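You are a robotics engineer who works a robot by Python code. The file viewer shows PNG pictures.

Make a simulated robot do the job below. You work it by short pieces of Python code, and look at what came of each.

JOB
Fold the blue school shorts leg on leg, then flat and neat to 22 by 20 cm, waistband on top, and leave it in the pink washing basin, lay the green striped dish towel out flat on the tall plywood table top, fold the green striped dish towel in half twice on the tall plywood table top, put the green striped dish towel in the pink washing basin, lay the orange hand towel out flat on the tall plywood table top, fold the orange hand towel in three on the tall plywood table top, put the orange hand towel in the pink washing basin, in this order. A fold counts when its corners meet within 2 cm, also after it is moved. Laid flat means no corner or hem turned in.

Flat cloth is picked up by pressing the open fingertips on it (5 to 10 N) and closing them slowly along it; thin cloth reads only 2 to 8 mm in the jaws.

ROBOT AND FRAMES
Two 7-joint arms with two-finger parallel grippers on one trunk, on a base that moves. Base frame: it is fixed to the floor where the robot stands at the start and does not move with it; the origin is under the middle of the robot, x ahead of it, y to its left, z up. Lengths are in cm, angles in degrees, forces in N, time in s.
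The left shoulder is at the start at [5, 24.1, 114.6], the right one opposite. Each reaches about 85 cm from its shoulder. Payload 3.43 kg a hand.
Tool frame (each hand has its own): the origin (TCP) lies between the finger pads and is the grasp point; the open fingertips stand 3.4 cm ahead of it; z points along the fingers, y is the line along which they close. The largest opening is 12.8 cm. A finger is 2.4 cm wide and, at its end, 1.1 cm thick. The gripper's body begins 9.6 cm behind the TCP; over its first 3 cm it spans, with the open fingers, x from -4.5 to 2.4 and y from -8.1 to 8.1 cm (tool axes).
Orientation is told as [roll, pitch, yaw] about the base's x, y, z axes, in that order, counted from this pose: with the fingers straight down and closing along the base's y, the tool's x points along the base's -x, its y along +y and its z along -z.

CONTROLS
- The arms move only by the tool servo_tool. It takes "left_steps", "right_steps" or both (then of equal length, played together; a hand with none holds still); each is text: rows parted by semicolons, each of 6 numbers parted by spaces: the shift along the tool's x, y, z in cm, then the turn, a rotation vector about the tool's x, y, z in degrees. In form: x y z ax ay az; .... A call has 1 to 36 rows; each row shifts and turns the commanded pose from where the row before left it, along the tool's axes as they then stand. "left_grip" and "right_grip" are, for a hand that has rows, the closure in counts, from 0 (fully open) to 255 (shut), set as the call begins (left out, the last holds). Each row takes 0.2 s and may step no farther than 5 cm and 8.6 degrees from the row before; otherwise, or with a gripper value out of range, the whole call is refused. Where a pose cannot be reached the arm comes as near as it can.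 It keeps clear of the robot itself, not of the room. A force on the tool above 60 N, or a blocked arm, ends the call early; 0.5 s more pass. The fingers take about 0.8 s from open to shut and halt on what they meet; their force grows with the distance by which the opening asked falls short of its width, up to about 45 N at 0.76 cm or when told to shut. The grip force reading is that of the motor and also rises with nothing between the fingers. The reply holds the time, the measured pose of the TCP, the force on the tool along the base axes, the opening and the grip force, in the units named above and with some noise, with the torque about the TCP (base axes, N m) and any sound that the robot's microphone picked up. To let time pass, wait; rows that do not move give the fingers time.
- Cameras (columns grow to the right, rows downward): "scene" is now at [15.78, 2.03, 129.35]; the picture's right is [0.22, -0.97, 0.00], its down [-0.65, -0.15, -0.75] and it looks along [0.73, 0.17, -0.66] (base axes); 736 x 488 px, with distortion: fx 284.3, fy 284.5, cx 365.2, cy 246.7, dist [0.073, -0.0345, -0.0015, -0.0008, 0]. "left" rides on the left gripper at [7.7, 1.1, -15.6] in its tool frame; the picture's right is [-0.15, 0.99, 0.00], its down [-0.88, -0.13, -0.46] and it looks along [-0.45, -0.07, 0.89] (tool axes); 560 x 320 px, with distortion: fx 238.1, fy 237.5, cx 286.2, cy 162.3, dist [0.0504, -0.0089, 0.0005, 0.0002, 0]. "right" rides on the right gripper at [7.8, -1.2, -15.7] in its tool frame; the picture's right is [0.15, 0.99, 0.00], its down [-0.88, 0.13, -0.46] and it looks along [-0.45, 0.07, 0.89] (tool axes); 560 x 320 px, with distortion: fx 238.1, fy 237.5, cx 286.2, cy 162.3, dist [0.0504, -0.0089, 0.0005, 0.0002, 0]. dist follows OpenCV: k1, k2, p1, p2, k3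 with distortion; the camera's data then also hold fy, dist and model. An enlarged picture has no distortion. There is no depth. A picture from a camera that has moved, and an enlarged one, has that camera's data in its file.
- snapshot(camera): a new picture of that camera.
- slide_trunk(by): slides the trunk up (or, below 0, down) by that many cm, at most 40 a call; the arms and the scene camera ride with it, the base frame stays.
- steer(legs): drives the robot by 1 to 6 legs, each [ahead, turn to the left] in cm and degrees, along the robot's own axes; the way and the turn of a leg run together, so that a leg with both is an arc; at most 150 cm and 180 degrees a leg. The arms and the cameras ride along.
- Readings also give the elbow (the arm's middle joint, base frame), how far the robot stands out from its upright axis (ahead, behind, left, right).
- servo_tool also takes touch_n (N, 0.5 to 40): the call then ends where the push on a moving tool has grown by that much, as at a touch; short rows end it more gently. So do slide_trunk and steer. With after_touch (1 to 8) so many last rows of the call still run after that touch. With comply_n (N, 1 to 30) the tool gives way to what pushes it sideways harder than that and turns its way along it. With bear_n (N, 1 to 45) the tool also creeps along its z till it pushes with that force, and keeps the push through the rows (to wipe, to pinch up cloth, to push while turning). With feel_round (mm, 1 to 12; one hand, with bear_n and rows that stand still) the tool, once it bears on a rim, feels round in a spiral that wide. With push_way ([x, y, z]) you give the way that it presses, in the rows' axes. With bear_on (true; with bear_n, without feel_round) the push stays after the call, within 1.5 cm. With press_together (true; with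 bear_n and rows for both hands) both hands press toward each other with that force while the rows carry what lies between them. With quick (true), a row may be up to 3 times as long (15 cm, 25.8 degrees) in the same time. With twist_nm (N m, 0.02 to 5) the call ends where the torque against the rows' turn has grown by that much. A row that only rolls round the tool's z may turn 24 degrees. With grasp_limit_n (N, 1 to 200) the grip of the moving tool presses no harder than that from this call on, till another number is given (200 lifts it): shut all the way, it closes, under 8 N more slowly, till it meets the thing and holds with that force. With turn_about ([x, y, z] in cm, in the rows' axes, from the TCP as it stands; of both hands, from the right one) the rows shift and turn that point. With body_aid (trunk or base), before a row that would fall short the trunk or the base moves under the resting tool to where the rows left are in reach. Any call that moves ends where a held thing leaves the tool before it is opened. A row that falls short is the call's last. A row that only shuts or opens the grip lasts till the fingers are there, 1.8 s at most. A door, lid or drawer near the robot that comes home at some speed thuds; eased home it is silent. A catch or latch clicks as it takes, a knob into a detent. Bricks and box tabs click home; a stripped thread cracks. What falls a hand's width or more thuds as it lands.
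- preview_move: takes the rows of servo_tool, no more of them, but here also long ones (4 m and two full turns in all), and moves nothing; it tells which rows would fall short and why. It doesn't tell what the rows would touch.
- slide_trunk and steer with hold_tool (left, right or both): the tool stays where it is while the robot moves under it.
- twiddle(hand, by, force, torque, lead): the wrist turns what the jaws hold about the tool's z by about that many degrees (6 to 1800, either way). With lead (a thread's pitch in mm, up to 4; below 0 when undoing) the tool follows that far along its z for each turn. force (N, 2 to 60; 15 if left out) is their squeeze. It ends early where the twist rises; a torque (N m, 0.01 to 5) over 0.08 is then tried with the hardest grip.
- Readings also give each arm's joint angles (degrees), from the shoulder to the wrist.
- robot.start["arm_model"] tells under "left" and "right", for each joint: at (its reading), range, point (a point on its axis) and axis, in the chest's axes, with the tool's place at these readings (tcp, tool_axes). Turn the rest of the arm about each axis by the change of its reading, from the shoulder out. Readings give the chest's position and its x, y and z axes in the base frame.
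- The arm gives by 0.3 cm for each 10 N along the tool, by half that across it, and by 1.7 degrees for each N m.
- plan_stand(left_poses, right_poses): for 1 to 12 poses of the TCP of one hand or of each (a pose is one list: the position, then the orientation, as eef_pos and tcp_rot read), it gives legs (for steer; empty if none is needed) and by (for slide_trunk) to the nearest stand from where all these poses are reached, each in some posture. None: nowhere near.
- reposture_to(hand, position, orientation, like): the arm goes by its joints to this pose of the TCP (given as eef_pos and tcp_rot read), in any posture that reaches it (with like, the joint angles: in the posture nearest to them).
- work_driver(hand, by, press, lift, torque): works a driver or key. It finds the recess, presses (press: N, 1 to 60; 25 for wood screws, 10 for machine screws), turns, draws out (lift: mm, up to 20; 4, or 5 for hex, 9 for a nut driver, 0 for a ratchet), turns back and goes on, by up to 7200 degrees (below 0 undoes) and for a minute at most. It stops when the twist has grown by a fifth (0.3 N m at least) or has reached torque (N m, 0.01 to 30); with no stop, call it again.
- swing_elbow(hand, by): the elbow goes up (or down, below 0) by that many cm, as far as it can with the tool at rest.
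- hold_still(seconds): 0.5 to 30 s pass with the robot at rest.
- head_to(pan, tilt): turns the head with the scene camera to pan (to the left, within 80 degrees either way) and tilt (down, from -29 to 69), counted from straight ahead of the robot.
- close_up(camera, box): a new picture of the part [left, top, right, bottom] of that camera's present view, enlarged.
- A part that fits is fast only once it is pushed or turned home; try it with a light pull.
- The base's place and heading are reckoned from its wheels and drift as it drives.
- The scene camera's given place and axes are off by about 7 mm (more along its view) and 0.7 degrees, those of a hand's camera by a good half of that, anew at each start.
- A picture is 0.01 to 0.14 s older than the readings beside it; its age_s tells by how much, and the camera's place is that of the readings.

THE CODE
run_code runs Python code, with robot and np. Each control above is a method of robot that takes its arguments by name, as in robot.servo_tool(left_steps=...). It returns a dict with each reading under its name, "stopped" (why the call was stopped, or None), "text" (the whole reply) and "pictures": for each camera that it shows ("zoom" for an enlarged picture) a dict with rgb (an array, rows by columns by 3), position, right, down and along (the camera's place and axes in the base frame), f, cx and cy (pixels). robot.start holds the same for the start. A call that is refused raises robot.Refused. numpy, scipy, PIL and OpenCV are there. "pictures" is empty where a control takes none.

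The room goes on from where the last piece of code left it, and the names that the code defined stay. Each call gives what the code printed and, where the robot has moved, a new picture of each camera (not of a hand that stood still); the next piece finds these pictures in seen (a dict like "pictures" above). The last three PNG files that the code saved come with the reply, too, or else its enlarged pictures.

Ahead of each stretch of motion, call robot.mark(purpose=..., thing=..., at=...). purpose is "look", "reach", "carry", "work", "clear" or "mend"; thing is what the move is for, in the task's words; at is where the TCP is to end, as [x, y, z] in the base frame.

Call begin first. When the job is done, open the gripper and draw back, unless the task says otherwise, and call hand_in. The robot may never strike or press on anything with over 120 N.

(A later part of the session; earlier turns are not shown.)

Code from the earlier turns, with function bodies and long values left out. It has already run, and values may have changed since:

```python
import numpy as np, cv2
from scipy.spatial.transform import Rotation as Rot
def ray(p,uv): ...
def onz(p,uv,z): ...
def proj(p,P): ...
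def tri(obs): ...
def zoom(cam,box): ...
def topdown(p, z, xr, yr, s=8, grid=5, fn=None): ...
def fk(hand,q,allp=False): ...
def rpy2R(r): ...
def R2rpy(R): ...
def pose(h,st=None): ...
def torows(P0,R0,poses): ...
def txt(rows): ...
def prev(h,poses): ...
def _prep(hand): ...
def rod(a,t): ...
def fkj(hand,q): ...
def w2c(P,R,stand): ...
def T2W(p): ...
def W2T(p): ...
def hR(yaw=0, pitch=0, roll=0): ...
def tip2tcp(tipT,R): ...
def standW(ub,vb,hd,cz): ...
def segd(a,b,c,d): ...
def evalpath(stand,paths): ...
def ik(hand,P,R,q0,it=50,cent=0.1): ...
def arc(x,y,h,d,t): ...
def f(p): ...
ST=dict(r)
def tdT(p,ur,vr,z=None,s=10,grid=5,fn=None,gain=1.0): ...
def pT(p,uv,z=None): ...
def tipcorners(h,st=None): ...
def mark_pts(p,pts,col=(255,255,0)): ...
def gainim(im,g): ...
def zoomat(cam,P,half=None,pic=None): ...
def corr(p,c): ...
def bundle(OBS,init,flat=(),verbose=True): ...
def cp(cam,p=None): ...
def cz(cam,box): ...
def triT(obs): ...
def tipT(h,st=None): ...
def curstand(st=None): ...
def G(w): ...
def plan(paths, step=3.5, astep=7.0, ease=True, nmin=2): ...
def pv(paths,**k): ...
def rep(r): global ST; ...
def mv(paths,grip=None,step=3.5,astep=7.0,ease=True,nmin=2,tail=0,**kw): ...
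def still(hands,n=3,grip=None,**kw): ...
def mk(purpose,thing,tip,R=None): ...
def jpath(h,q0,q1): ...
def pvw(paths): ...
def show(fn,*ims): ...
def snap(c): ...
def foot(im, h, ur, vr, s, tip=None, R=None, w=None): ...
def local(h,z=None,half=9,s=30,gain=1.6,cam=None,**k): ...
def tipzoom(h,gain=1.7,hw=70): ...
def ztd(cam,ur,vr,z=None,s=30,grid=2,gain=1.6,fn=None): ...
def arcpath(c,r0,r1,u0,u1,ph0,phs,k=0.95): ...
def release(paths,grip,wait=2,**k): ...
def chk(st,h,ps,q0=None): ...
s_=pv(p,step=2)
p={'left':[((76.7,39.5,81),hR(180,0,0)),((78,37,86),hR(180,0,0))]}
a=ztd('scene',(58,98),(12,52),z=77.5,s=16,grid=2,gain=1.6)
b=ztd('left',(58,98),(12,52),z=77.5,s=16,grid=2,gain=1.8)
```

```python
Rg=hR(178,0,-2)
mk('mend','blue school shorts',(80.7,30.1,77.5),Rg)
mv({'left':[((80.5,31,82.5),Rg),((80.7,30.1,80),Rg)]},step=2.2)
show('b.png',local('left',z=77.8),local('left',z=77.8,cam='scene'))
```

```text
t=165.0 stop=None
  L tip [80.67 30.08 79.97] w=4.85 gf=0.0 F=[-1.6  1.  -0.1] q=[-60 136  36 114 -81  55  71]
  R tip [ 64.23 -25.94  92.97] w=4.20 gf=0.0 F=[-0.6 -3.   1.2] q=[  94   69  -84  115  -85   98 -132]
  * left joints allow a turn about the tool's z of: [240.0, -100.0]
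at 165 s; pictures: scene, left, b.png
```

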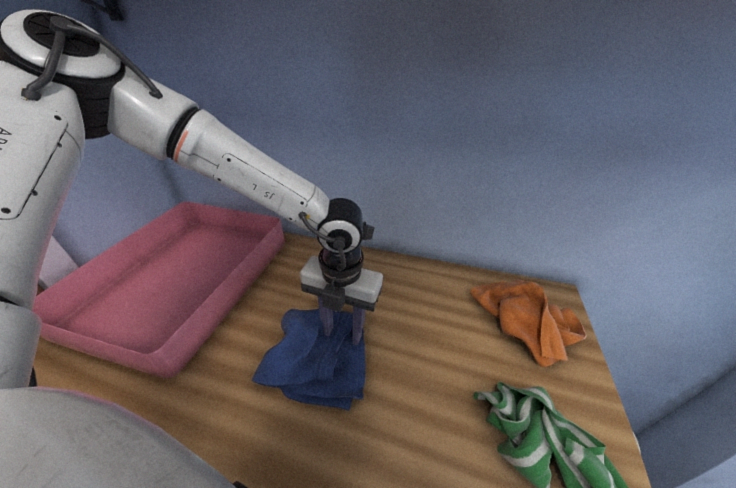

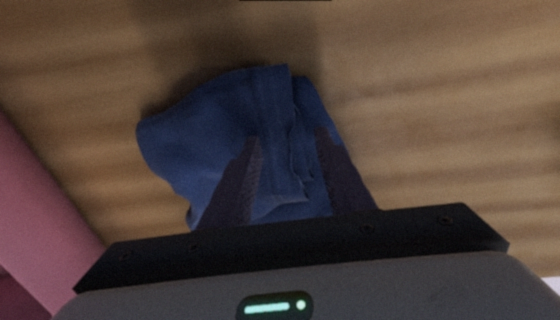

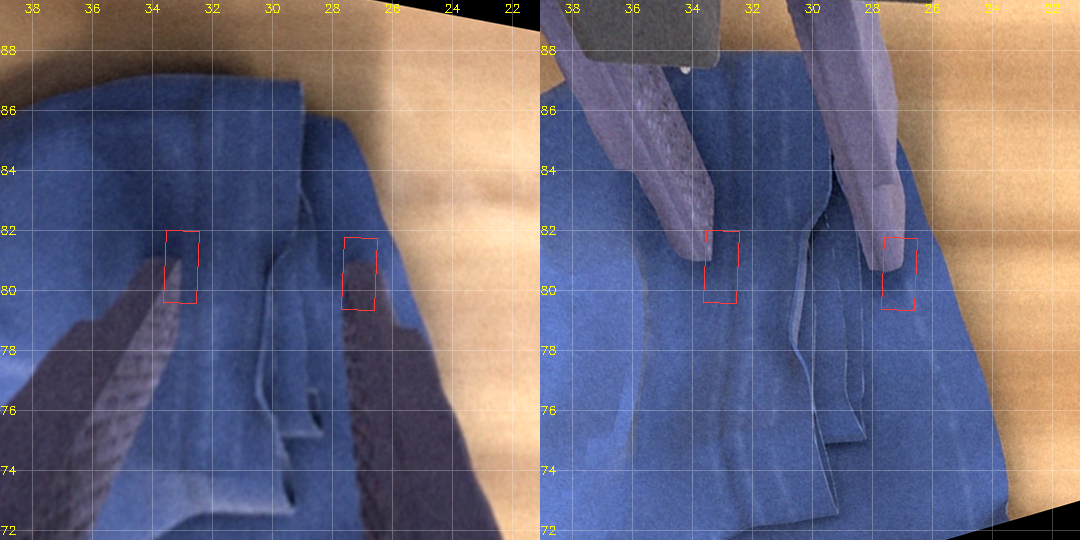

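```python
def pinch(hands,limit=20,n=6,bear=8):
    still(hands,n=4,bear_n=bear)
    still(hands,n=n,grip={h:0 for h in hands},bear_n=bear,grasp_limit_n=7.5)
    return still(hands,n=2,grip={h:0 for h in hands},grasp_limit_n=limit)
mv({'left':[((80.7,30.55,78.0),Rg)]},grip={'left':5.6},step=1.0,nmin=3,touch_n=6)
pinch(['left'],limit=22,bear=7)
show('a.png',tipzoom('left',hw=110),gainim(zoom('scene',[270,290,390,385])['rgb'],1.9))
```

```text
t=166.4 stop=None
  L tip [80.7  30.53 77.98] w=5.65 gf=0.1 F=[-1.4  1.1  1.5] q=[-62 137  34 113 -83  52  71]
  R tip [ 64.22 -25.93  92.96] w=4.20 gf=0.0 F=[-0.6 -3.   1.2] q=[  94   69  -84  115  -85   98 -132]
  * left joints allow a turn about the tool's z of: [240.0, -100.0]
t=167.4 stop=None
  L tip [80.74 30.54 77.58] w=5.65 gf=0.1 F=[-1.8  1.8  2.8] q=[-63 137  34 113 -84  52  71]
  R tip [ 64.22 -25.93  92.96] w=4.20 gf=0.1 F=[-0.6 -3.   1.2] q=[  94   69  -84  115  -85   98 -132]
  * left joints allow a turn about the tool's z of: [240.0, -100.0]
t=172.4 stop=None
  L tip [80.76 30.65 77.03] w=1.55 gf=4.0 F=[-1.   4.6  7.4] q=[-64 138  34 112 -85  51  72]
  R tip [ 64.19 -25.93  92.98] w=4.20 gf=0.1 F=[-0.5 -0.7 -0.1] q=[  93   69  -84  115  -85   98 -132]
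  * left joints allow a turn about the tool's z of: [240.0, -100.0]
t=173.8 stop=None
  L tip [80.77 30.65 77.14] w=1.02 gf=15.6 F=[-0.8  3.5  7.2] q=[-63 138  34 112 -84  51  72]
  R tip [ 64.19 -25.95  92.97] w=4.20 gf=0.0 F=[-0.5 -0.7 -0.2] q=[  93   69  -84  115  -85   98 -132]
  * left joints allow a turn about the tool's z of: [240.0, -100.0]
at 174 s; pictures: scene, left, a.png
```

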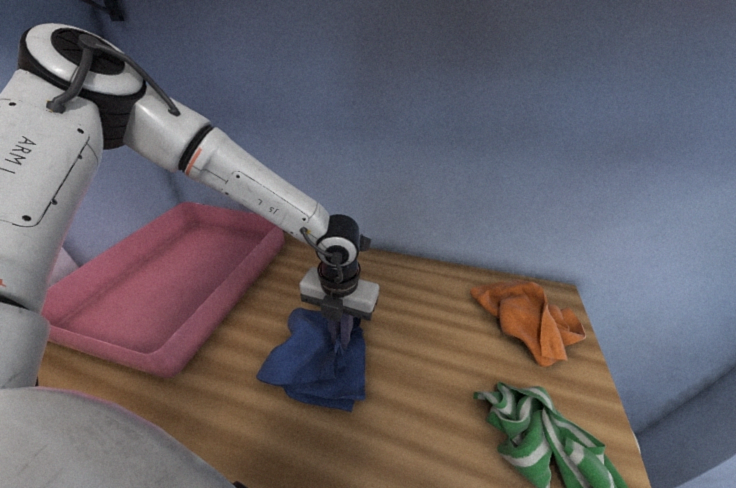

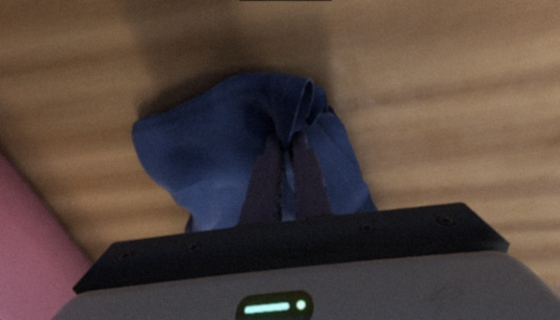

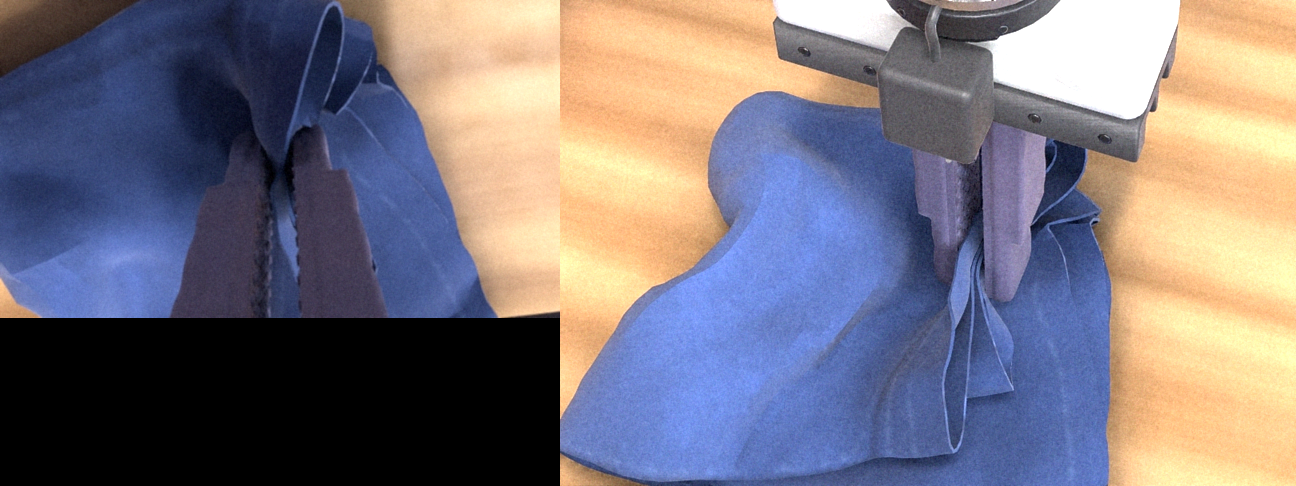

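```python
p={'left':[((80.5,35,85),hR(178,0,-2))]}
mk('mend','blue school shorts',*p['left'][-1])
mv(p,step=2)
show('a.png',tipzoom('left',hw=130),gainim(zoom('scene',[240,270,400,420])['rgb'],1.9))
```

```text
t=175.8 stop=None
  L tip [80.43 35.01 84.6 ] w=0.68 gf=33.8 F=[ 0.6  0.3 -0.1] q=[-47 126  30 118 -78  61  62]
  R tip [ 64.23 -25.94  92.97] w=4.20 gf=0.2 F=[-0.  -0.8 -0.4] q=[  94   69  -84  115  -85   98 -132]
  * left joints allow a turn about the tool's z of: [230.0, -120.0]
at 176 s; pictures: scene, left, a.png
```

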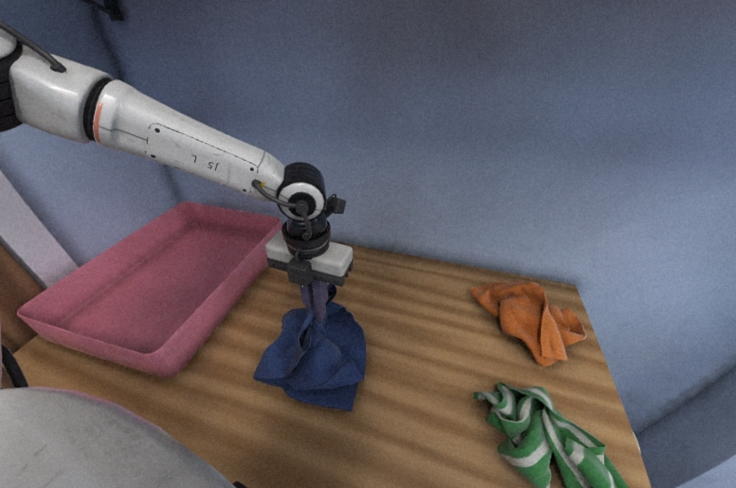

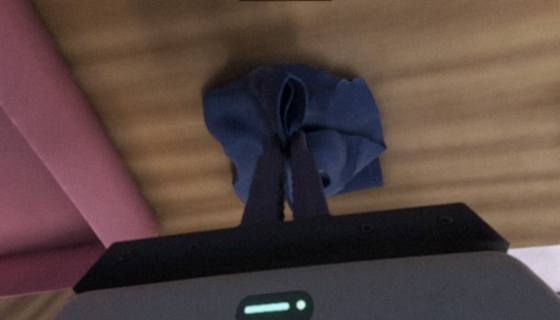

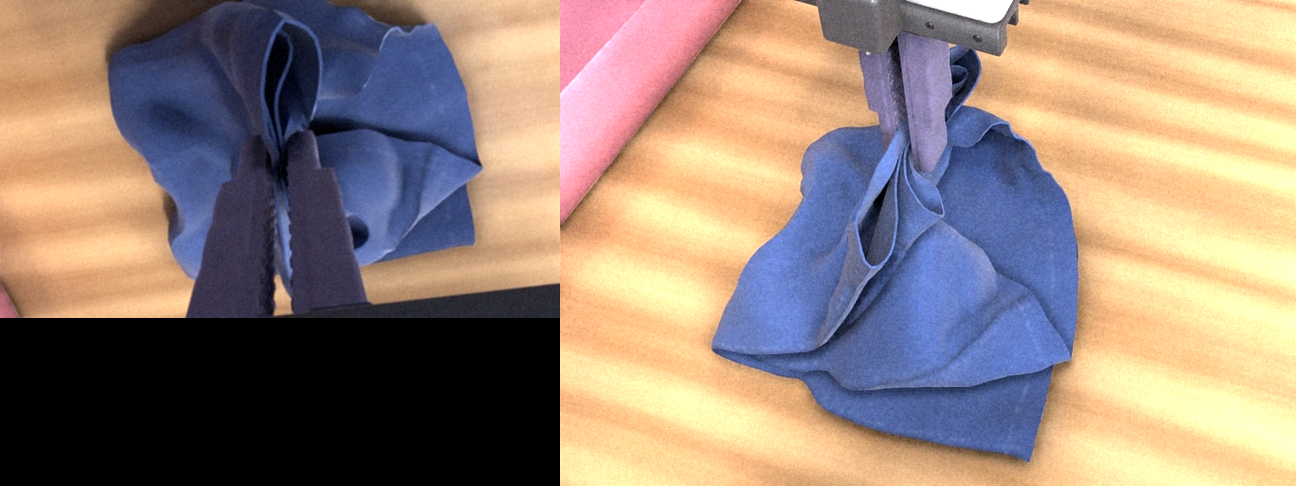

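```python
p={'left':[((80,36,95),hR(178,0,5)),((80,31,105),hR(178,0,15)),((79,24,112.5),hR(178,0,25))]}
s_=pv(p,step=3);print(s_);print(chk(curstand(),'left',p['left'],np.array(ST['left_joint angles'])))
if 'every row' in s_:
    mk('mend','blue school shorts',*p['left'][-1])
    mv(p,step=3)
    show('a.png',gainim(zoom('scene',[250,120,470,420])['rgb'],1.9),gainim(zoom('left',[100,0,460,230])['rgb'],1.9))
```

```text
12 rows: every row is in reach
[[-26 118  28 117 -65  74  51   0   0]
 [-20 122  35 110 -48  78  48   0   0]
 [-22 127  45 105 -37  77  51   0   0]]
t=178.7 stop=stopped in row 12 (left hand): the arm was blocked (hand on something outside); the commanded pose is now the measured one
  L tip [ 79.09  26.74 109.15] w=0.68 gf=33.5 F=[-0.3  1.5 -0.2] q=[-26 123  46 107 -43  80  52]
  R tip [ 64.28 -25.85  93.02] w=4.20 gf=0.0 F=[-0.7  0.7  0.8] q=[  93   69  -84  115  -85   98 -132]
  * left joints allow a turn about the tool's z of: [230.0, -140.0]
  * the left wrist leant on something, up to 61 N
  * hardest press of base, trunk or arm so far: 60 N
  * stops so far: 1
  * stopped in row 12 (left hand): the arm was blocked (hand on something outside); the commanded pose is now the measured one
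at 180 s; hardest press of base, trunk or arm so far: 60 N; pictures: scene, left, a.png
```

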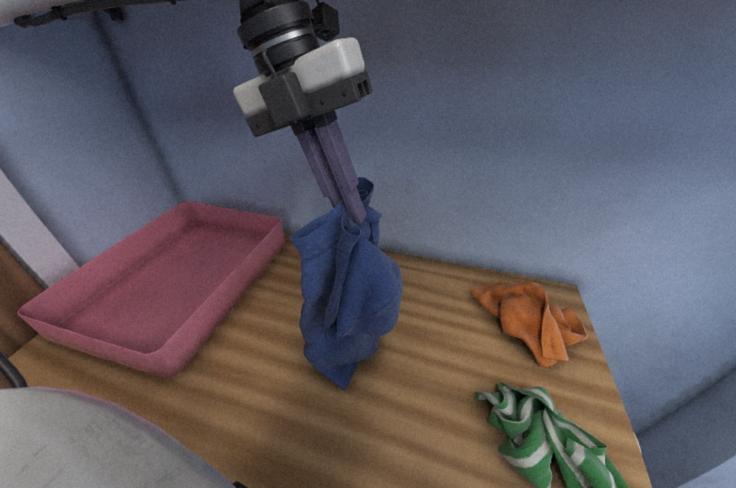

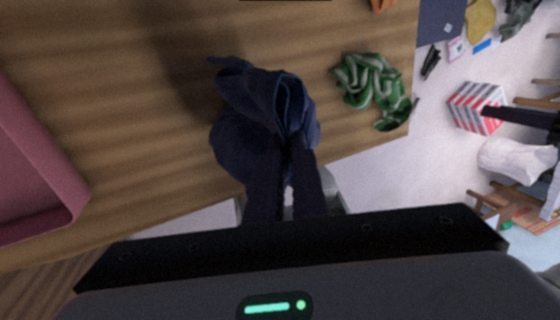

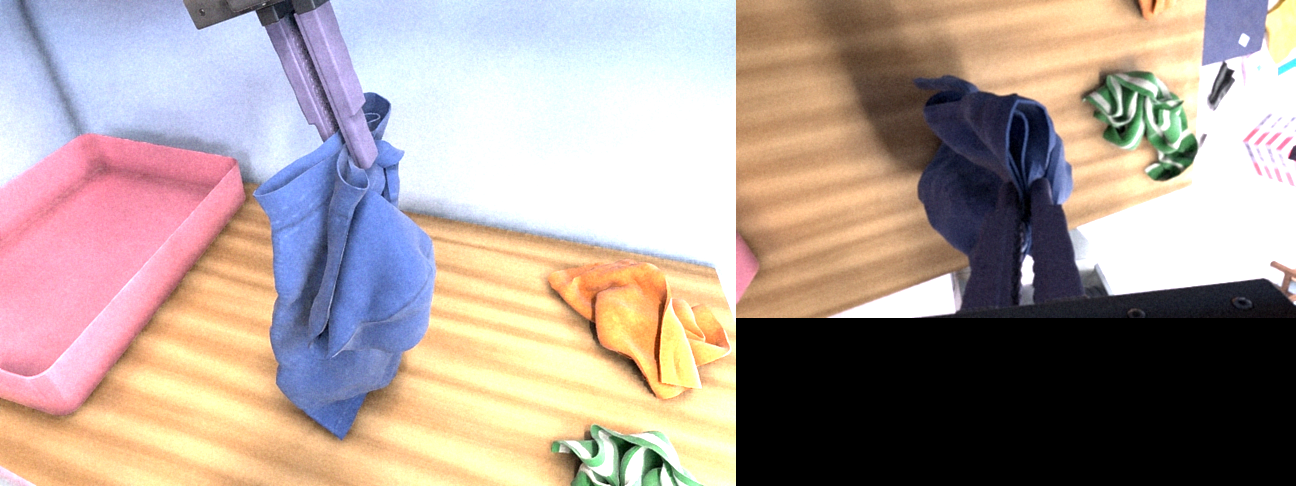

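```python
mk('look','tall plywood table top',tipT('left'),pose('left')[1])
rep(robot.head_to(pan=15,tilt=-8))
SU=snap('scene');print(W2T(SU['position']),W2T(ST['left_elbow']))
P,R=pose('left');print('wrist',W2T(P-23.6*R[:,2]))
show('a.png',gainim(SU['rgb'],1.5))
```

```text
t=182.5 stop=None
  L tip [ 79.09  26.7  109.15] w=0.68 gf=33.1 F=[-0.3  1.5 -0.2] q=[-25 123  46 107 -43  80  52]
  R tip [ 64.28 -25.86  92.9 ] w=4.20 gf=0.0 F=[-0.8  0.7  1. ] q=[  93   69  -84  115  -85   98 -132]
  * the left wrist leant on something, up to 10 N
  * hardest press of base, trunk or arm so far: 60 N
  * stops so far: 1
[ 50.44092937  14.22283429 138.23750501] [ 61.16291878  59.22995328 130.4       ]
wrist [ 80.0416849   36.21751722 134.39988907]
at 183 s; hardest press of base, trunk or arm so far: 60 N; pictures: scene, a.png
```

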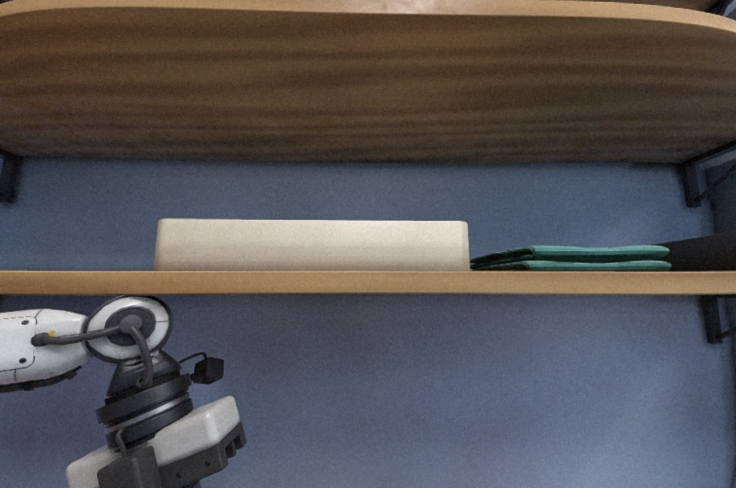

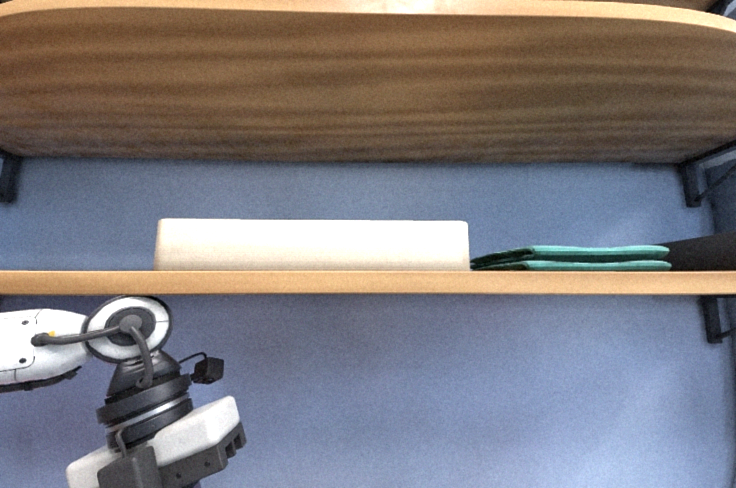

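```python
def shelf_ok(paths,verbose=True):
    worst=0
    for h in paths:
        rows=plan({h:paths[h]})[h];P,R=pose(h);q=np.array(ST[h+'_joint angles']);st=curstand()
        for r_ in rows:
            P=P+R@r_[:3];R=R@Rot.from_rotvec(r_[3:],degrees=True).as_matrix()
            q,e,a,el=ik(h,*w2c(P,R,st),q,it=20,cent=0.03)
            Rz=Rot.from_euler('z',st[2],degrees=True).as_matrix()
            el=Rz@el+[st[0],st[1],st[3]];wr=P-23.6*R[:,2]
            for X,rad in ((wr,5),(el,7),((wr+el)/2,5),(P+R@[7.7,0,-15.6],3.5),(P+R@[0,10,-13],3),(P+R@[0,-10,-13],3)):
                X=W2T(X)
                if X[0]+rad>75: worst=max(worst,X[2]+rad)
    if verbose:print('highest point under the shelf: %.1f'%worst)
    return worst<136
p={'left':[((78.5,22,109.8),hR(178,0,38)),((78,12,111),hR(178,0,48))]}
s_=pv(p,step=3);print(s_);shelf_ok(p)
lay=[((78.5,20,107),hR(178,0,44)),((78.5,31,99),hR(178,0,35)),((78.5,42,88.5),hR(178,0,22)),((78.5,51,78.5),hR(178,0,8))]
print(pvw({'left':p['left']+lay}))
```

```text
7 rows: every row is in reach
highest point under the shelf: 138.9
every row is in reach
at 183 s; hardest press of base, trunk or arm so far: 60 N; pictures: scene
```

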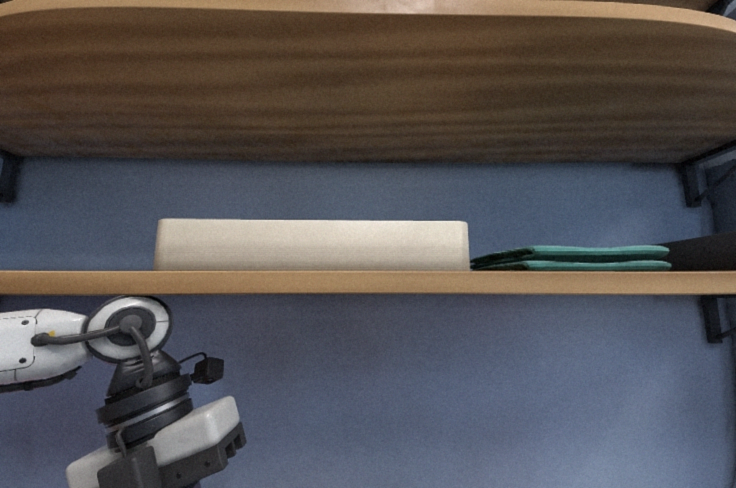

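```python
p={'left':[((77.5,25.5,108.3),hR(178,0,28)),((77,20,109.5),hR(178,0,40)),((77.5,12,111),hR(178,0,48))]}
mk('mend','blue school shorts',*p['left'][-1])
mv(p,step=3)
rep(robot.head_to(pan=20,tilt=42))
show('a.png',gainim(zoom('scene',[250,100,520,480])['rgb'],1.9),gainim(zoom('left',[0,0,460,230])['rgb'],1.9))
```

```text
t=184.7 stop=None
  L tip [ 77.44  11.89 111.05] w=0.68 gf=33.3 F=[-1.1  1.1 -2.7] q=[-35 124  53 115 -33  48  52]
  R tip [ 64.22 -25.88  92.92] w=4.20 gf=0.1 F=[-0.3 -1.   1.4] q=[  94   69  -84  115  -85   98 -132]
  * left joints allow a turn about the tool's z of: [240.0, -160.0]
  * the left wrist leant on something, up to 7 N
  * hardest press of base, trunk or arm so far: 60 N
  * stops so far: 1
t=186.6 stop=None
  L tip [ 77.46  11.94 111.11] w=0.68 gf=32.4 F=[-0.8  1.2 -3.4] q=[-35 124  53 115 -33  48  52]
  R tip [ 64.22 -25.87  92.92] w=4.20 gf=0.1 F=[-0.2 -0.9  1.4] q=[  94   69  -84  115  -84   98 -132]
  * hardest press of base, trunk or arm so far: 60 N
  * stops so far: 1
at 188 s; hardest press of base, trunk or arm so far: 60 N; pictures: scene, left, a.png
```

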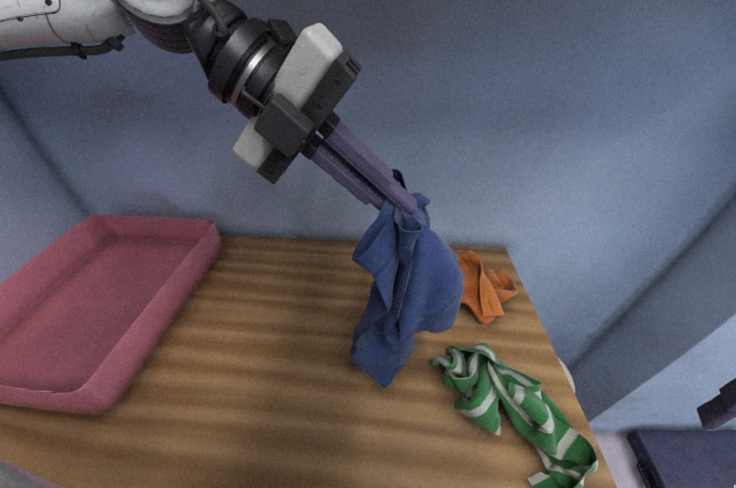

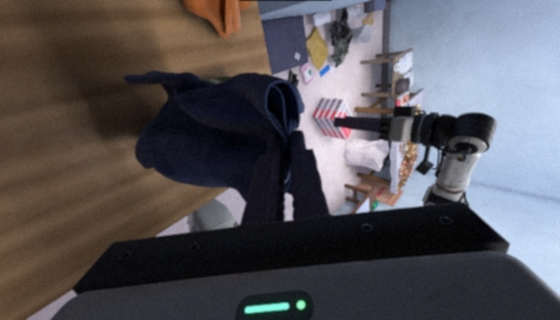

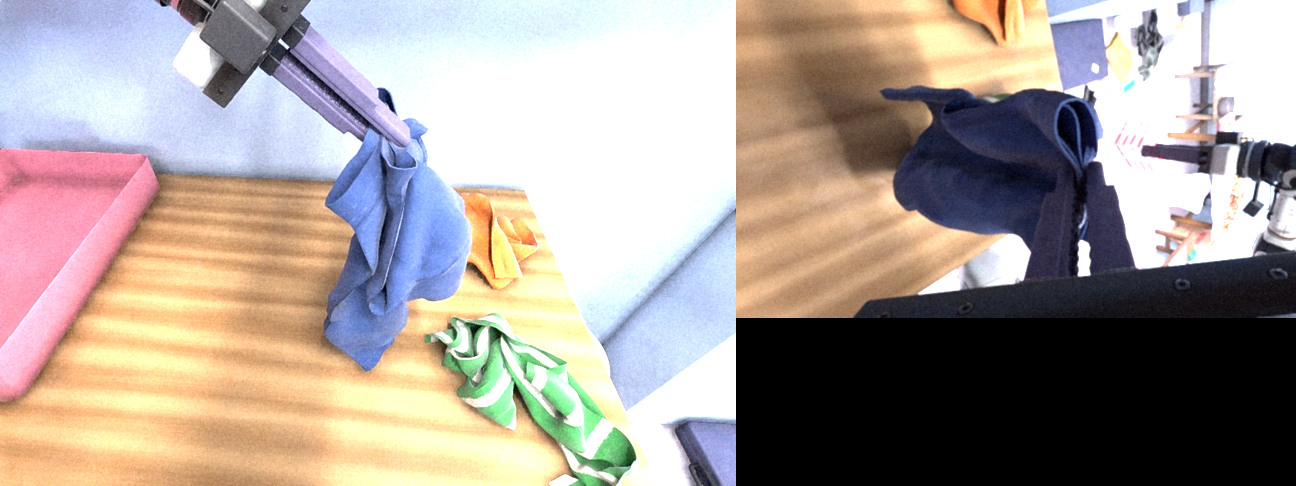

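```python
lay=[((77.5,20,107.5),hR(178,0,44)),((78,31,100.5),hR(178,0,35)),((78.5,42,90),hR(178,0,22)),((78.5,51.5,78.6),hR(178,0,10))]
s_=pv({'left':lay},step=3);print(s_)
if 'every row' in s_:
    mk('mend','blue school shorts',*lay[-1])
    mv({'left':lay},step=3)
    a=ztd('scene',(56,100),(10,60),z=76.8,s=16,grid=2,gain=1.6)
    show('c.png',a)
    show('a.png',gainim(zoom('scene',[130,270,400,450])['rgb'],1.9))
```

```text
19 rows: every row is in reach
t=192.2 stop=None
  L tip [78.63 51.52 78.62] w=0.68 gf=32.8 F=[-0.3  0.8  0. ] q=[-38  76  31 108 -94  81  22]
  R tip [ 64.2  -25.87  92.93] w=4.20 gf=0.0 F=[-1.  -1.   0.9] q=[  94   69  -84  115  -85   98 -132]
  * left joints allow a turn about the tool's z of: [190.0, -150.0]
  * hardest press of base, trunk or arm so far: 60 N
  * stops so far: 1
at 192 s; hardest press of base, trunk or arm so far: 60 N; pictures: scene, left, c.png, a.png
```

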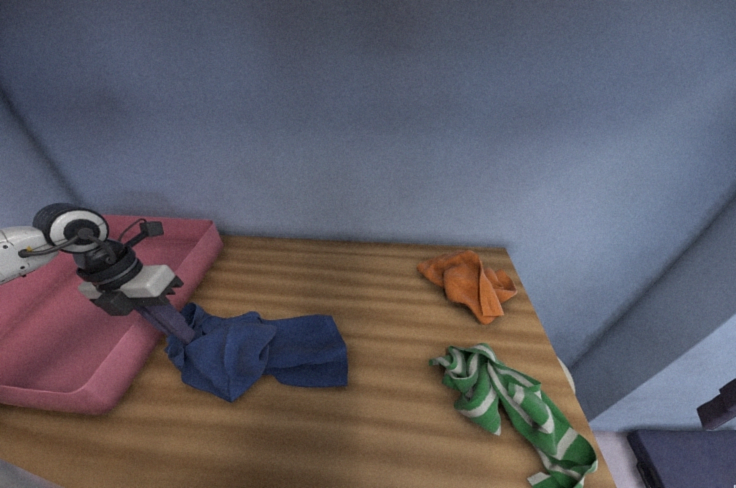

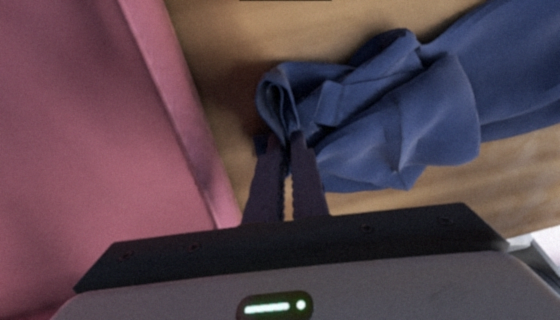

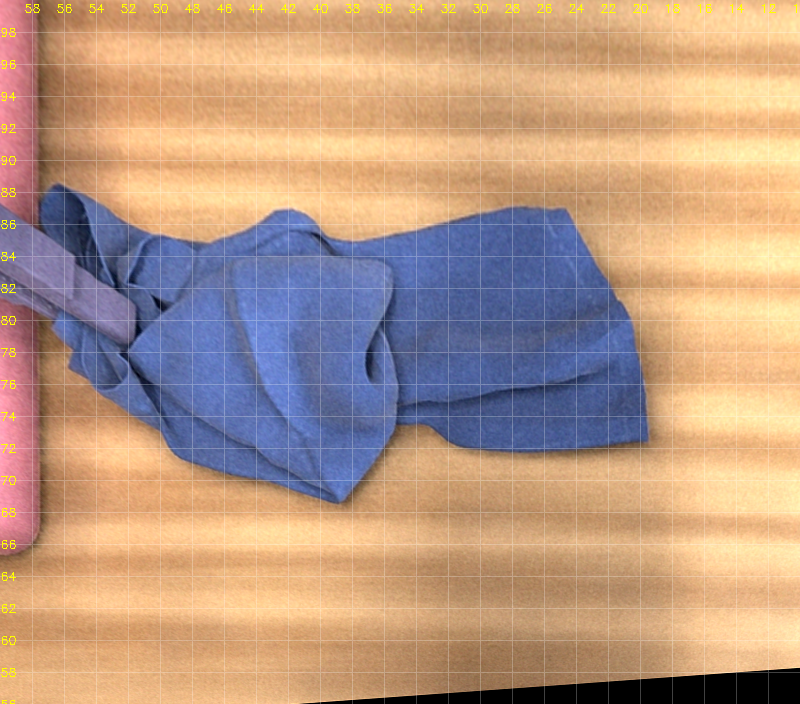

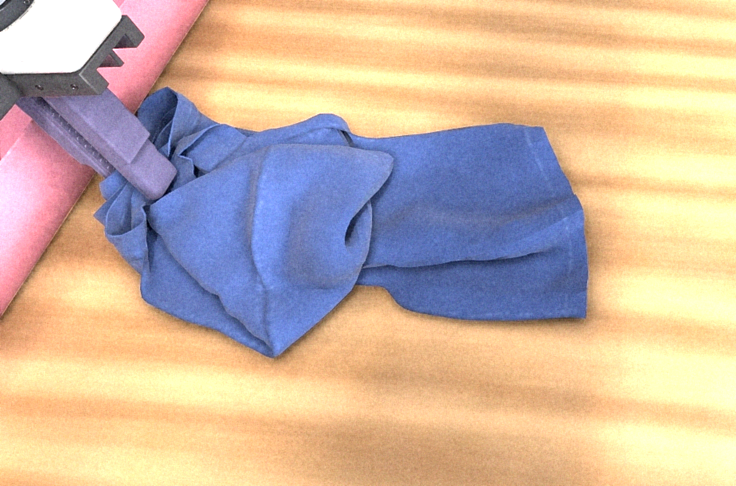

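```python
pL=[((78,45,88),hR(200,5,8)),((76,34,96),hR(236,12,4)),((75,27,98),hR(268,20,0))]
pR=[((67,-19,94),hR(-35,-8,0)),((71,-6,97),hR(-65,-30,0)),((74,8,101),hR(-90,-55,0))]
p={'left':pL,'right':pR}
s_=pv(p,step=3.5);print(s_);ok=shelf_ok(p)
print(chk(curstand(),'right',pR+[((74,22,99),hR(-90,-65,0))],np.array(ST['right_joint angles'])))
if 'every row' in s_ and ok:
    mk('mend','blue school shorts',*pR[-1])
    mv(p,grip={'right':5},step=3.5)
    show('a.png',gainim(zoom('scene',[200,170,480,420])['rgb'],1.9))
```

```text
15 rows: every row is in reach
highest point under the shelf: 128.5
[[ 104   54  -97  106  -73   95 -108    0    0]
 [ 101   41  -95   92  -52   87  -81    0    0]
 [  92   41  -89  102  -44   56  -58    0    0]
 [  83   25  -89  101  -49   38  -54    0    0]]
t=195.9 stop=None
  L tip [75.07 26.91 97.94] w=0.65 gf=32.2 F=[ 0.6  2.2 -0.7] q=[-31 113  42 126 -60  68 151]
  R tip [ 74.01   8.1  100.99] w=5.00 gf=0.0 F=[-0.9 -1.4 -1.5] q=[ 83  40 -77 102 -52  62 -53]
  * left joints allow a turn about the tool's z of: [330.0, -50.0]
  * right joints allow a turn about the tool's z of: [280.0, -130.0]
  * hardest press of base, trunk or arm so far: 60 N
  * stops so far: 1
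at 197 s; hardest press of base, trunk or arm so far: 60 N; pictures: scene, right, left, a.png
```

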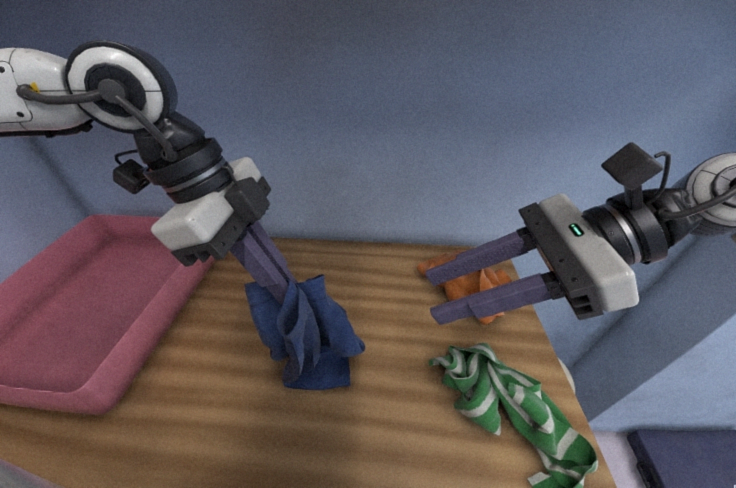

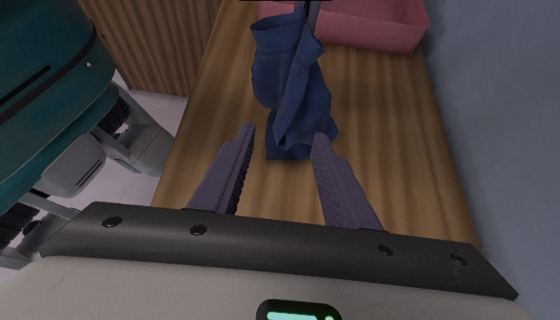

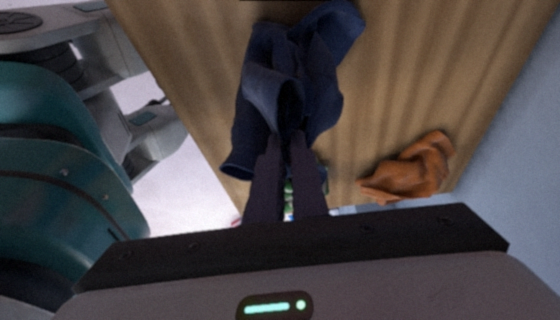

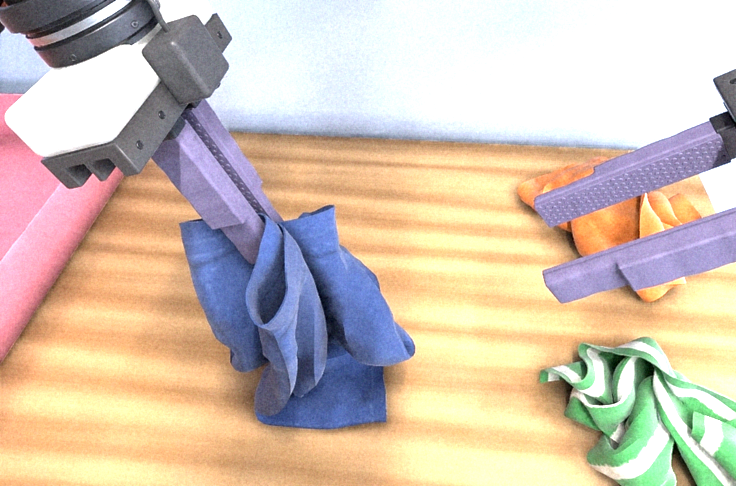

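```python
za=cz('scene',[245,260,365,365]);zb=cz('right',[225,0,355,120])
show('a.png',gainim(za['rgb'],2.2));show('b.png',gainim(zb['rgb'],2.3))
zc=cz('left',[200,50,380,200]);show('c.png',gainim(zc['rgb'],2.3))
```

```text
at 197 s; hardest press of base, trunk or arm so far: 60 N; pictures: a.png, b.png, c.png
```

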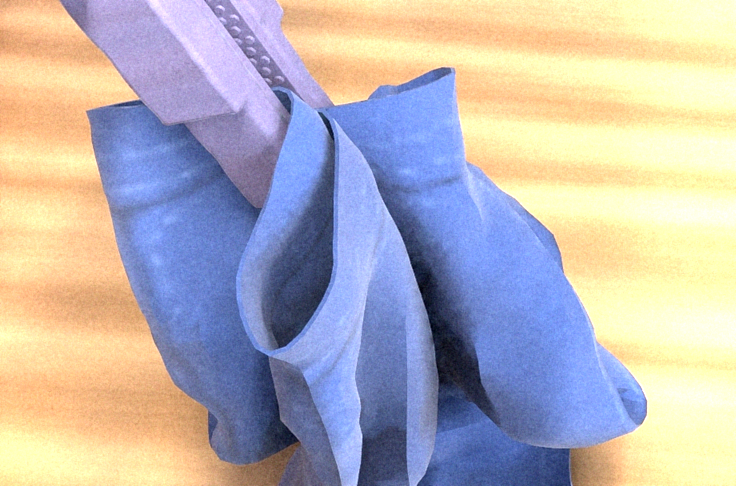

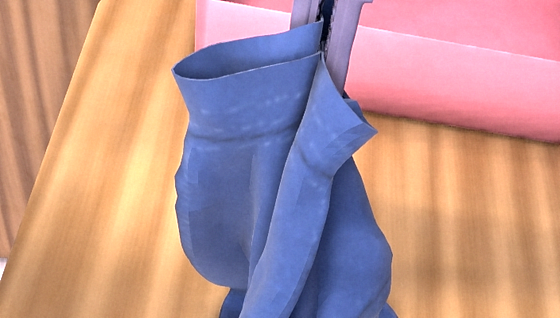

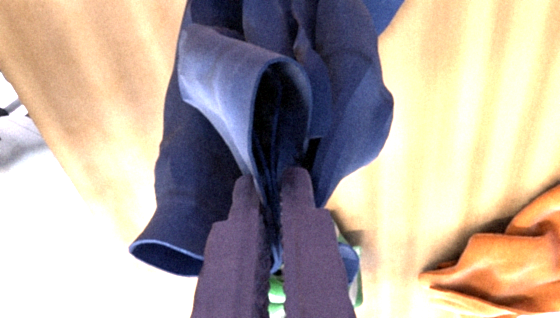

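```python
print('B top corner',triT([(za,(275,354)),(zb,(172,69))]),triT([(za,(275,354)),(zb,(172,69)),(zc,(131,248))]))
print('T top corner',triT([(za,(454,68)),(zb,(377,130))]))
print('T seam end',triT([(za,(466,165)),(zb,(336,172))]))
print('T at grip',triT([(za,(322,112)),(zb,(322,52))]))
print('B seam end',triT([(za,(281,420)),(zb,(188,125))]))
```

```text
B top corner (array([68.31, 25.64, 98.85]), array([0., 0.])) (array([68.37, 25.82, 98.64]), array([0.12, 0.12, 0.1 ]))
T top corner (array([77.97, 22.68, 99.58]), array([0.03, 0.03]))
T seam end (array([76.48, 22.33, 97.1 ]), array([0.24, 0.24]))
T at grip (array([ 75.06,  25.89, 100.64]), array([0.08, 0.08]))
B seam end (array([68.77, 26.39, 95.16]), array([0.3, 0.3]))
at 197 s; hardest press of base, trunk or arm so far: 60 N; pictures: none, as the robot has not moved
```

```python
print('bit behind',triT([(za,(380,87)),(zb,(357,102))]))
Rg=hR(-58,-66,0);zdir=W2T(Rg[:,2]);print(zdir.round(2),W2T(Rg[:,1]).round(2))
tipg=np.array([76.1,23.9,98.7]);pre=tipg-4.5*zdir
p={'right':[(pre-4*zdir+[0,-2,0],Rg),(pre,Rg)]}
print(pv({'right':p['right']+[(tipg,Rg)]},step=2));ok=shelf_ok(p)
mk('mend','blue school shorts',tipg,Rg)
mv(p,grip={'right':3.2},step=3)
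def ghost(cam,box,h,tip,R,w=None,gain=2.2):
    z=cz(cam,box);im=gainim(z['rgb'],gain).copy();w=ST[h+'_width'] if w is None else w;c=T2W(tip)
    for sg,col in ((-1,(255,60,60)),(1,(60,255,60))):
        q=proj(z,[c+R@np.array(v) for v in ((-1.2,sg*w/2,-4),(-1.2,sg*w/2,0),(1.2,sg*w/2,0),(1.2,sg*w/2,-4))])
        cv2.polylines(im,[np.int32(np.round(q))],False,col,1)
    return im
show('a.png',ghost('scene',[255,255,385,360],'right',tipg,Rg),ghost('right',[210,50,370,190],'right',tipg,Rg))
```

```text
bit behind (array([77.12, 24.79, 99.38]), array([0.04, 0.04]))
[-0.48  0.77 -0.41] [0.85 0.53 0.  ]
11 rows: every row is in reach
highest point under the shelf: 121.8
t=199.0 stop=None
  L tip [75.07 26.9  97.93] w=0.65 gf=32.0 F=[ 0.4  2.5 -1.3] q=[-31 113  42 126 -60  68 151]
  R tip [ 78.3   20.34 100.57] w=3.20 gf=0.1 F=[-1.2 -3.6 -0.2] q=[ 82  -7 -74  36 -42  97 -90]
  * right joints allow a turn about the tool's z of: [280.0, -80.0]
  * hardest press of base, trunk or arm so far: 60 N
  * stops so far: 1
at 199 s; hardest press of base, trunk or arm so far: 60 N; pictures: scene, right, a.png
```

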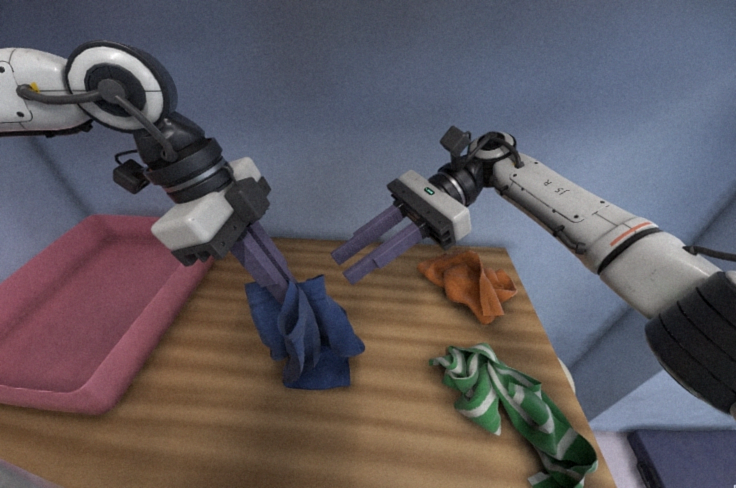

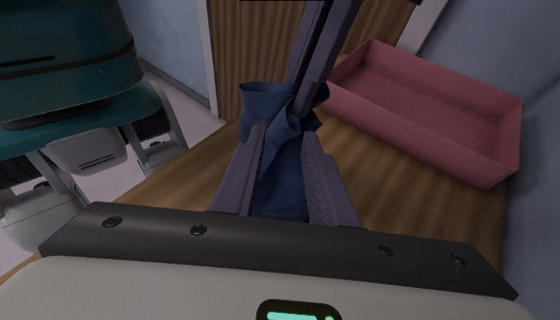

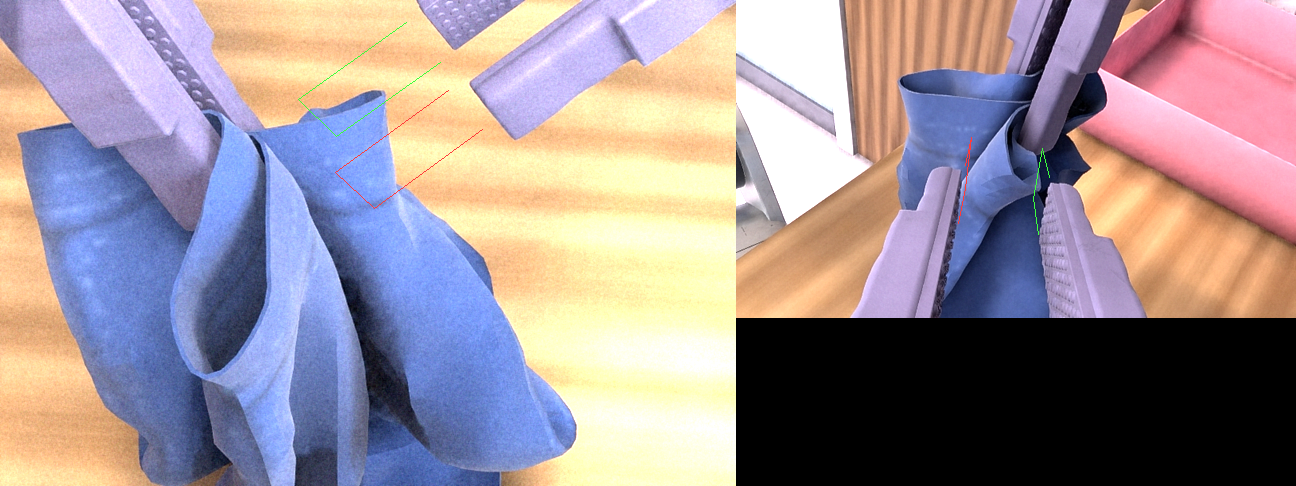

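```python
tipg=np.array([76.45,24.1,98.75])
mk('mend','blue school shorts',tipg,Rg)
mv({'right':[(tipg-2.5*zdir+[0.15,0.1,0],Rg),(tipg,Rg)]},grip={'right':3.5},step=1.2)
still(['right'],n=3,grip={'right':0},grasp_limit_n=35)
show('a.png',gainim(zoom('scene',[255,255,385,360])['rgb'],2.1),tipzoom('right',hw=80,gain=2.2))
```

```text
t=200.3 stop=None
  L tip [75.08 26.91 97.93] w=0.65 gf=32.3 F=[ 0.4  2.5 -1.3] q=[-31 113  42 126 -60  68 151]
  R tip [76.47 24.11 98.7 ] w=3.50 gf=0.2 F=[-0.9 -4.  -2.5] q=[ 79  -7 -75  43 -44  91 -88]
  * right joints allow a turn about the tool's z of: [280.0, -90.0]
  * hardest press of base, trunk or arm so far: 60 N
  * stops so far: 1
t=202.7 stop=None
  L tip [75.08 26.91 97.95] w=0.65 gf=32.3 F=[ 0.5  2.9 -1. ] q=[-31 113  42 126 -60  68 151]
  R tip [76.5  24.09 98.69] w=0.28 gf=44.6 F=[-1.  -3.4 -1.8] q=[ 79  -8 -75  42 -44  91 -87]
  * right joints allow a turn about the tool's z of: [280.0, -90.0]
  * hardest press of base, trunk or arm so far: 60 N
  * stops so far: 1
at 203 s; hardest press of base, trunk or arm so far: 60 N; pictures: scene, right, a.png
```

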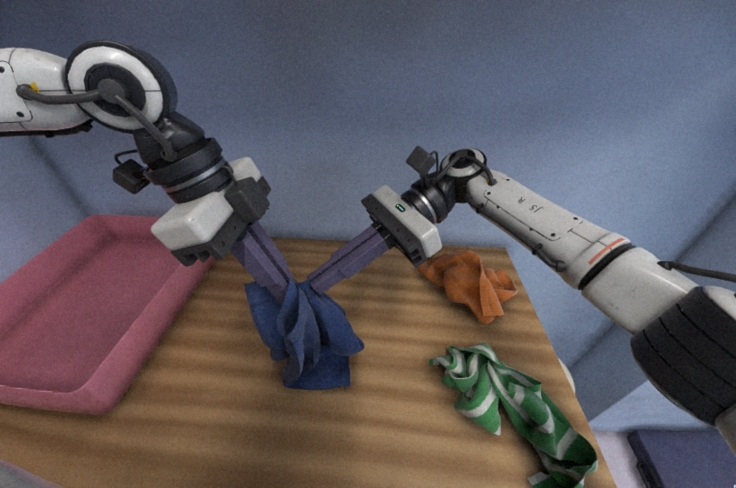

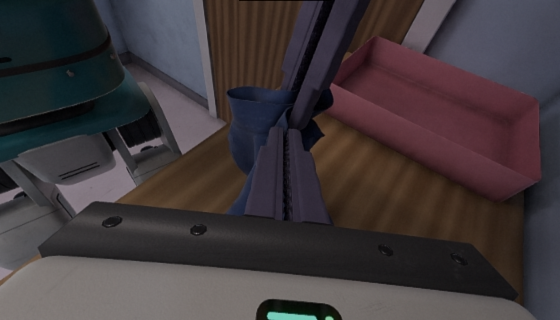

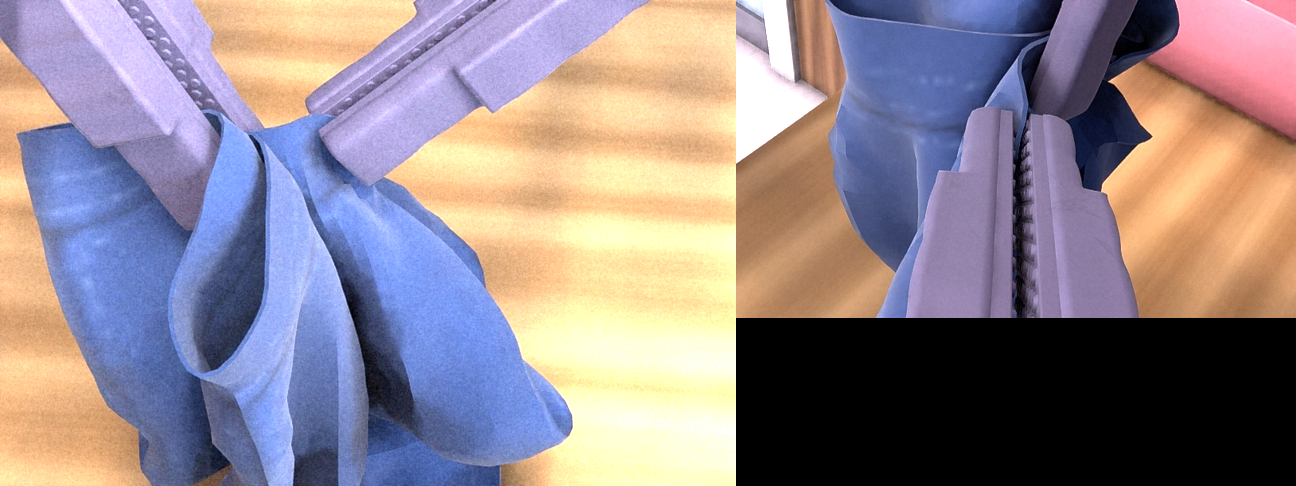

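```python
pL=[((75,30,104),hR(255,20,0)),((73,38,104),hR(190,5,15)),((70,42,100),hR(125,-20,12)),((69,42,96),hR(90,-35,0))]
pR=[((76.3,23,99),hR(-62,-62,0)),((74,19,102),hR(-75,-50,0)),((71.5,16,105),hR(-85,-38,0)),((70,15,106.5),hR(-90,-30,0))]
p={'left':pL,'right':pR}
s_=pv(p,step=3.5,astep=8);print(s_);ok=shelf_ok(p)
print(chk(curstand(),'left',pL,np.array(ST['left_joint angles'])))
```

```text
24 rows: every row is in reach
highest point under the shelf: 135.0
[[-18 115  35 117 -46  79 129   0   0]
 [ -5  96  34 122 -57  99  67   0   0]
 [-35  72  70 129 -64 107  -8   0   0]
 [-42  59  68 127 -64 102 -54   0   0]]
at 203 s; hardest press of base, trunk or arm so far: 60 N; pictures: scene
```

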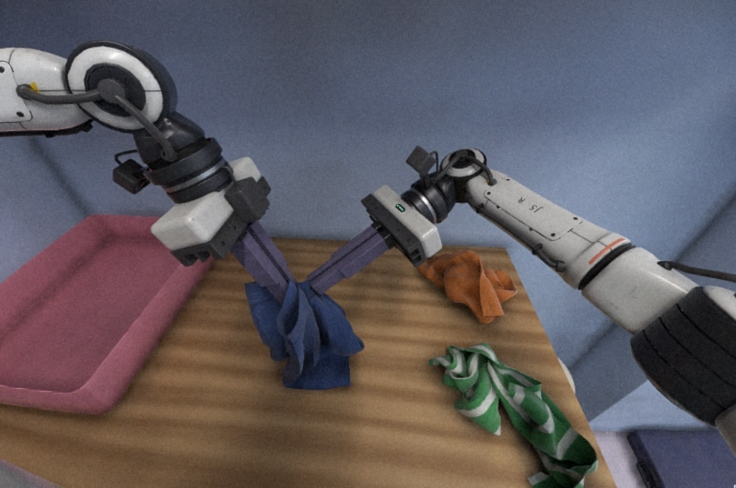

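```python
pL=[((75,30,102.5),hR(255,20,0)),((72,38,102.5),hR(190,5,15)),((69.5,42,100),hR(125,-20,12)),((69,42,96),hR(90,-35,0))]
p={'left':pL,'right':pR};ok=shelf_ok(p)
mk('mend','blue school shorts',*pR[-1])
rows=plan(p,step=3.5,astep=8)
r=rep(robot.servo_tool(left_steps=txt(np.r_[np.zeros((3,6)),rows['left']]),right_steps=txt(np.r_[np.zeros((3,6)),rows['right']]),left_grip=G(4.5)))
print(W2T(ST['left_elbow']))
show('a.png',gainim(zoom('scene',[240,200,500,460])['rgb'],1.9),gainim(zoom('left',[120,0,440,200])['rgb'],2.0))
```

```text
highest point under the shelf: 133.6
t=209.5 stop=None
  L tip [68.96 41.97 95.94] w=4.55 gf=0.1 F=[ 0.7  0.3 -0.6] q=[-39  58  66 127 -65 103 -53]
  R tip [ 70.05  15.01 106.51] w=0.28 gf=45.0 F=[-0.5  0.6 -1.7] q=[110  21 -85 101 -56  70 -24]
  * left joints allow a turn about the tool's z of: [120.0, -230.0]
  * right joints allow a turn about the tool's z of: [260.0, -160.0]
  * hardest press of base, trunk or arm so far: 60 N
  * stops so far: 1
[ 44.61354668  66.11241527 102.4       ]
at 210 s; hardest press of base, trunk or arm so far: 60 N; pictures: scene, right, left, a.png
```

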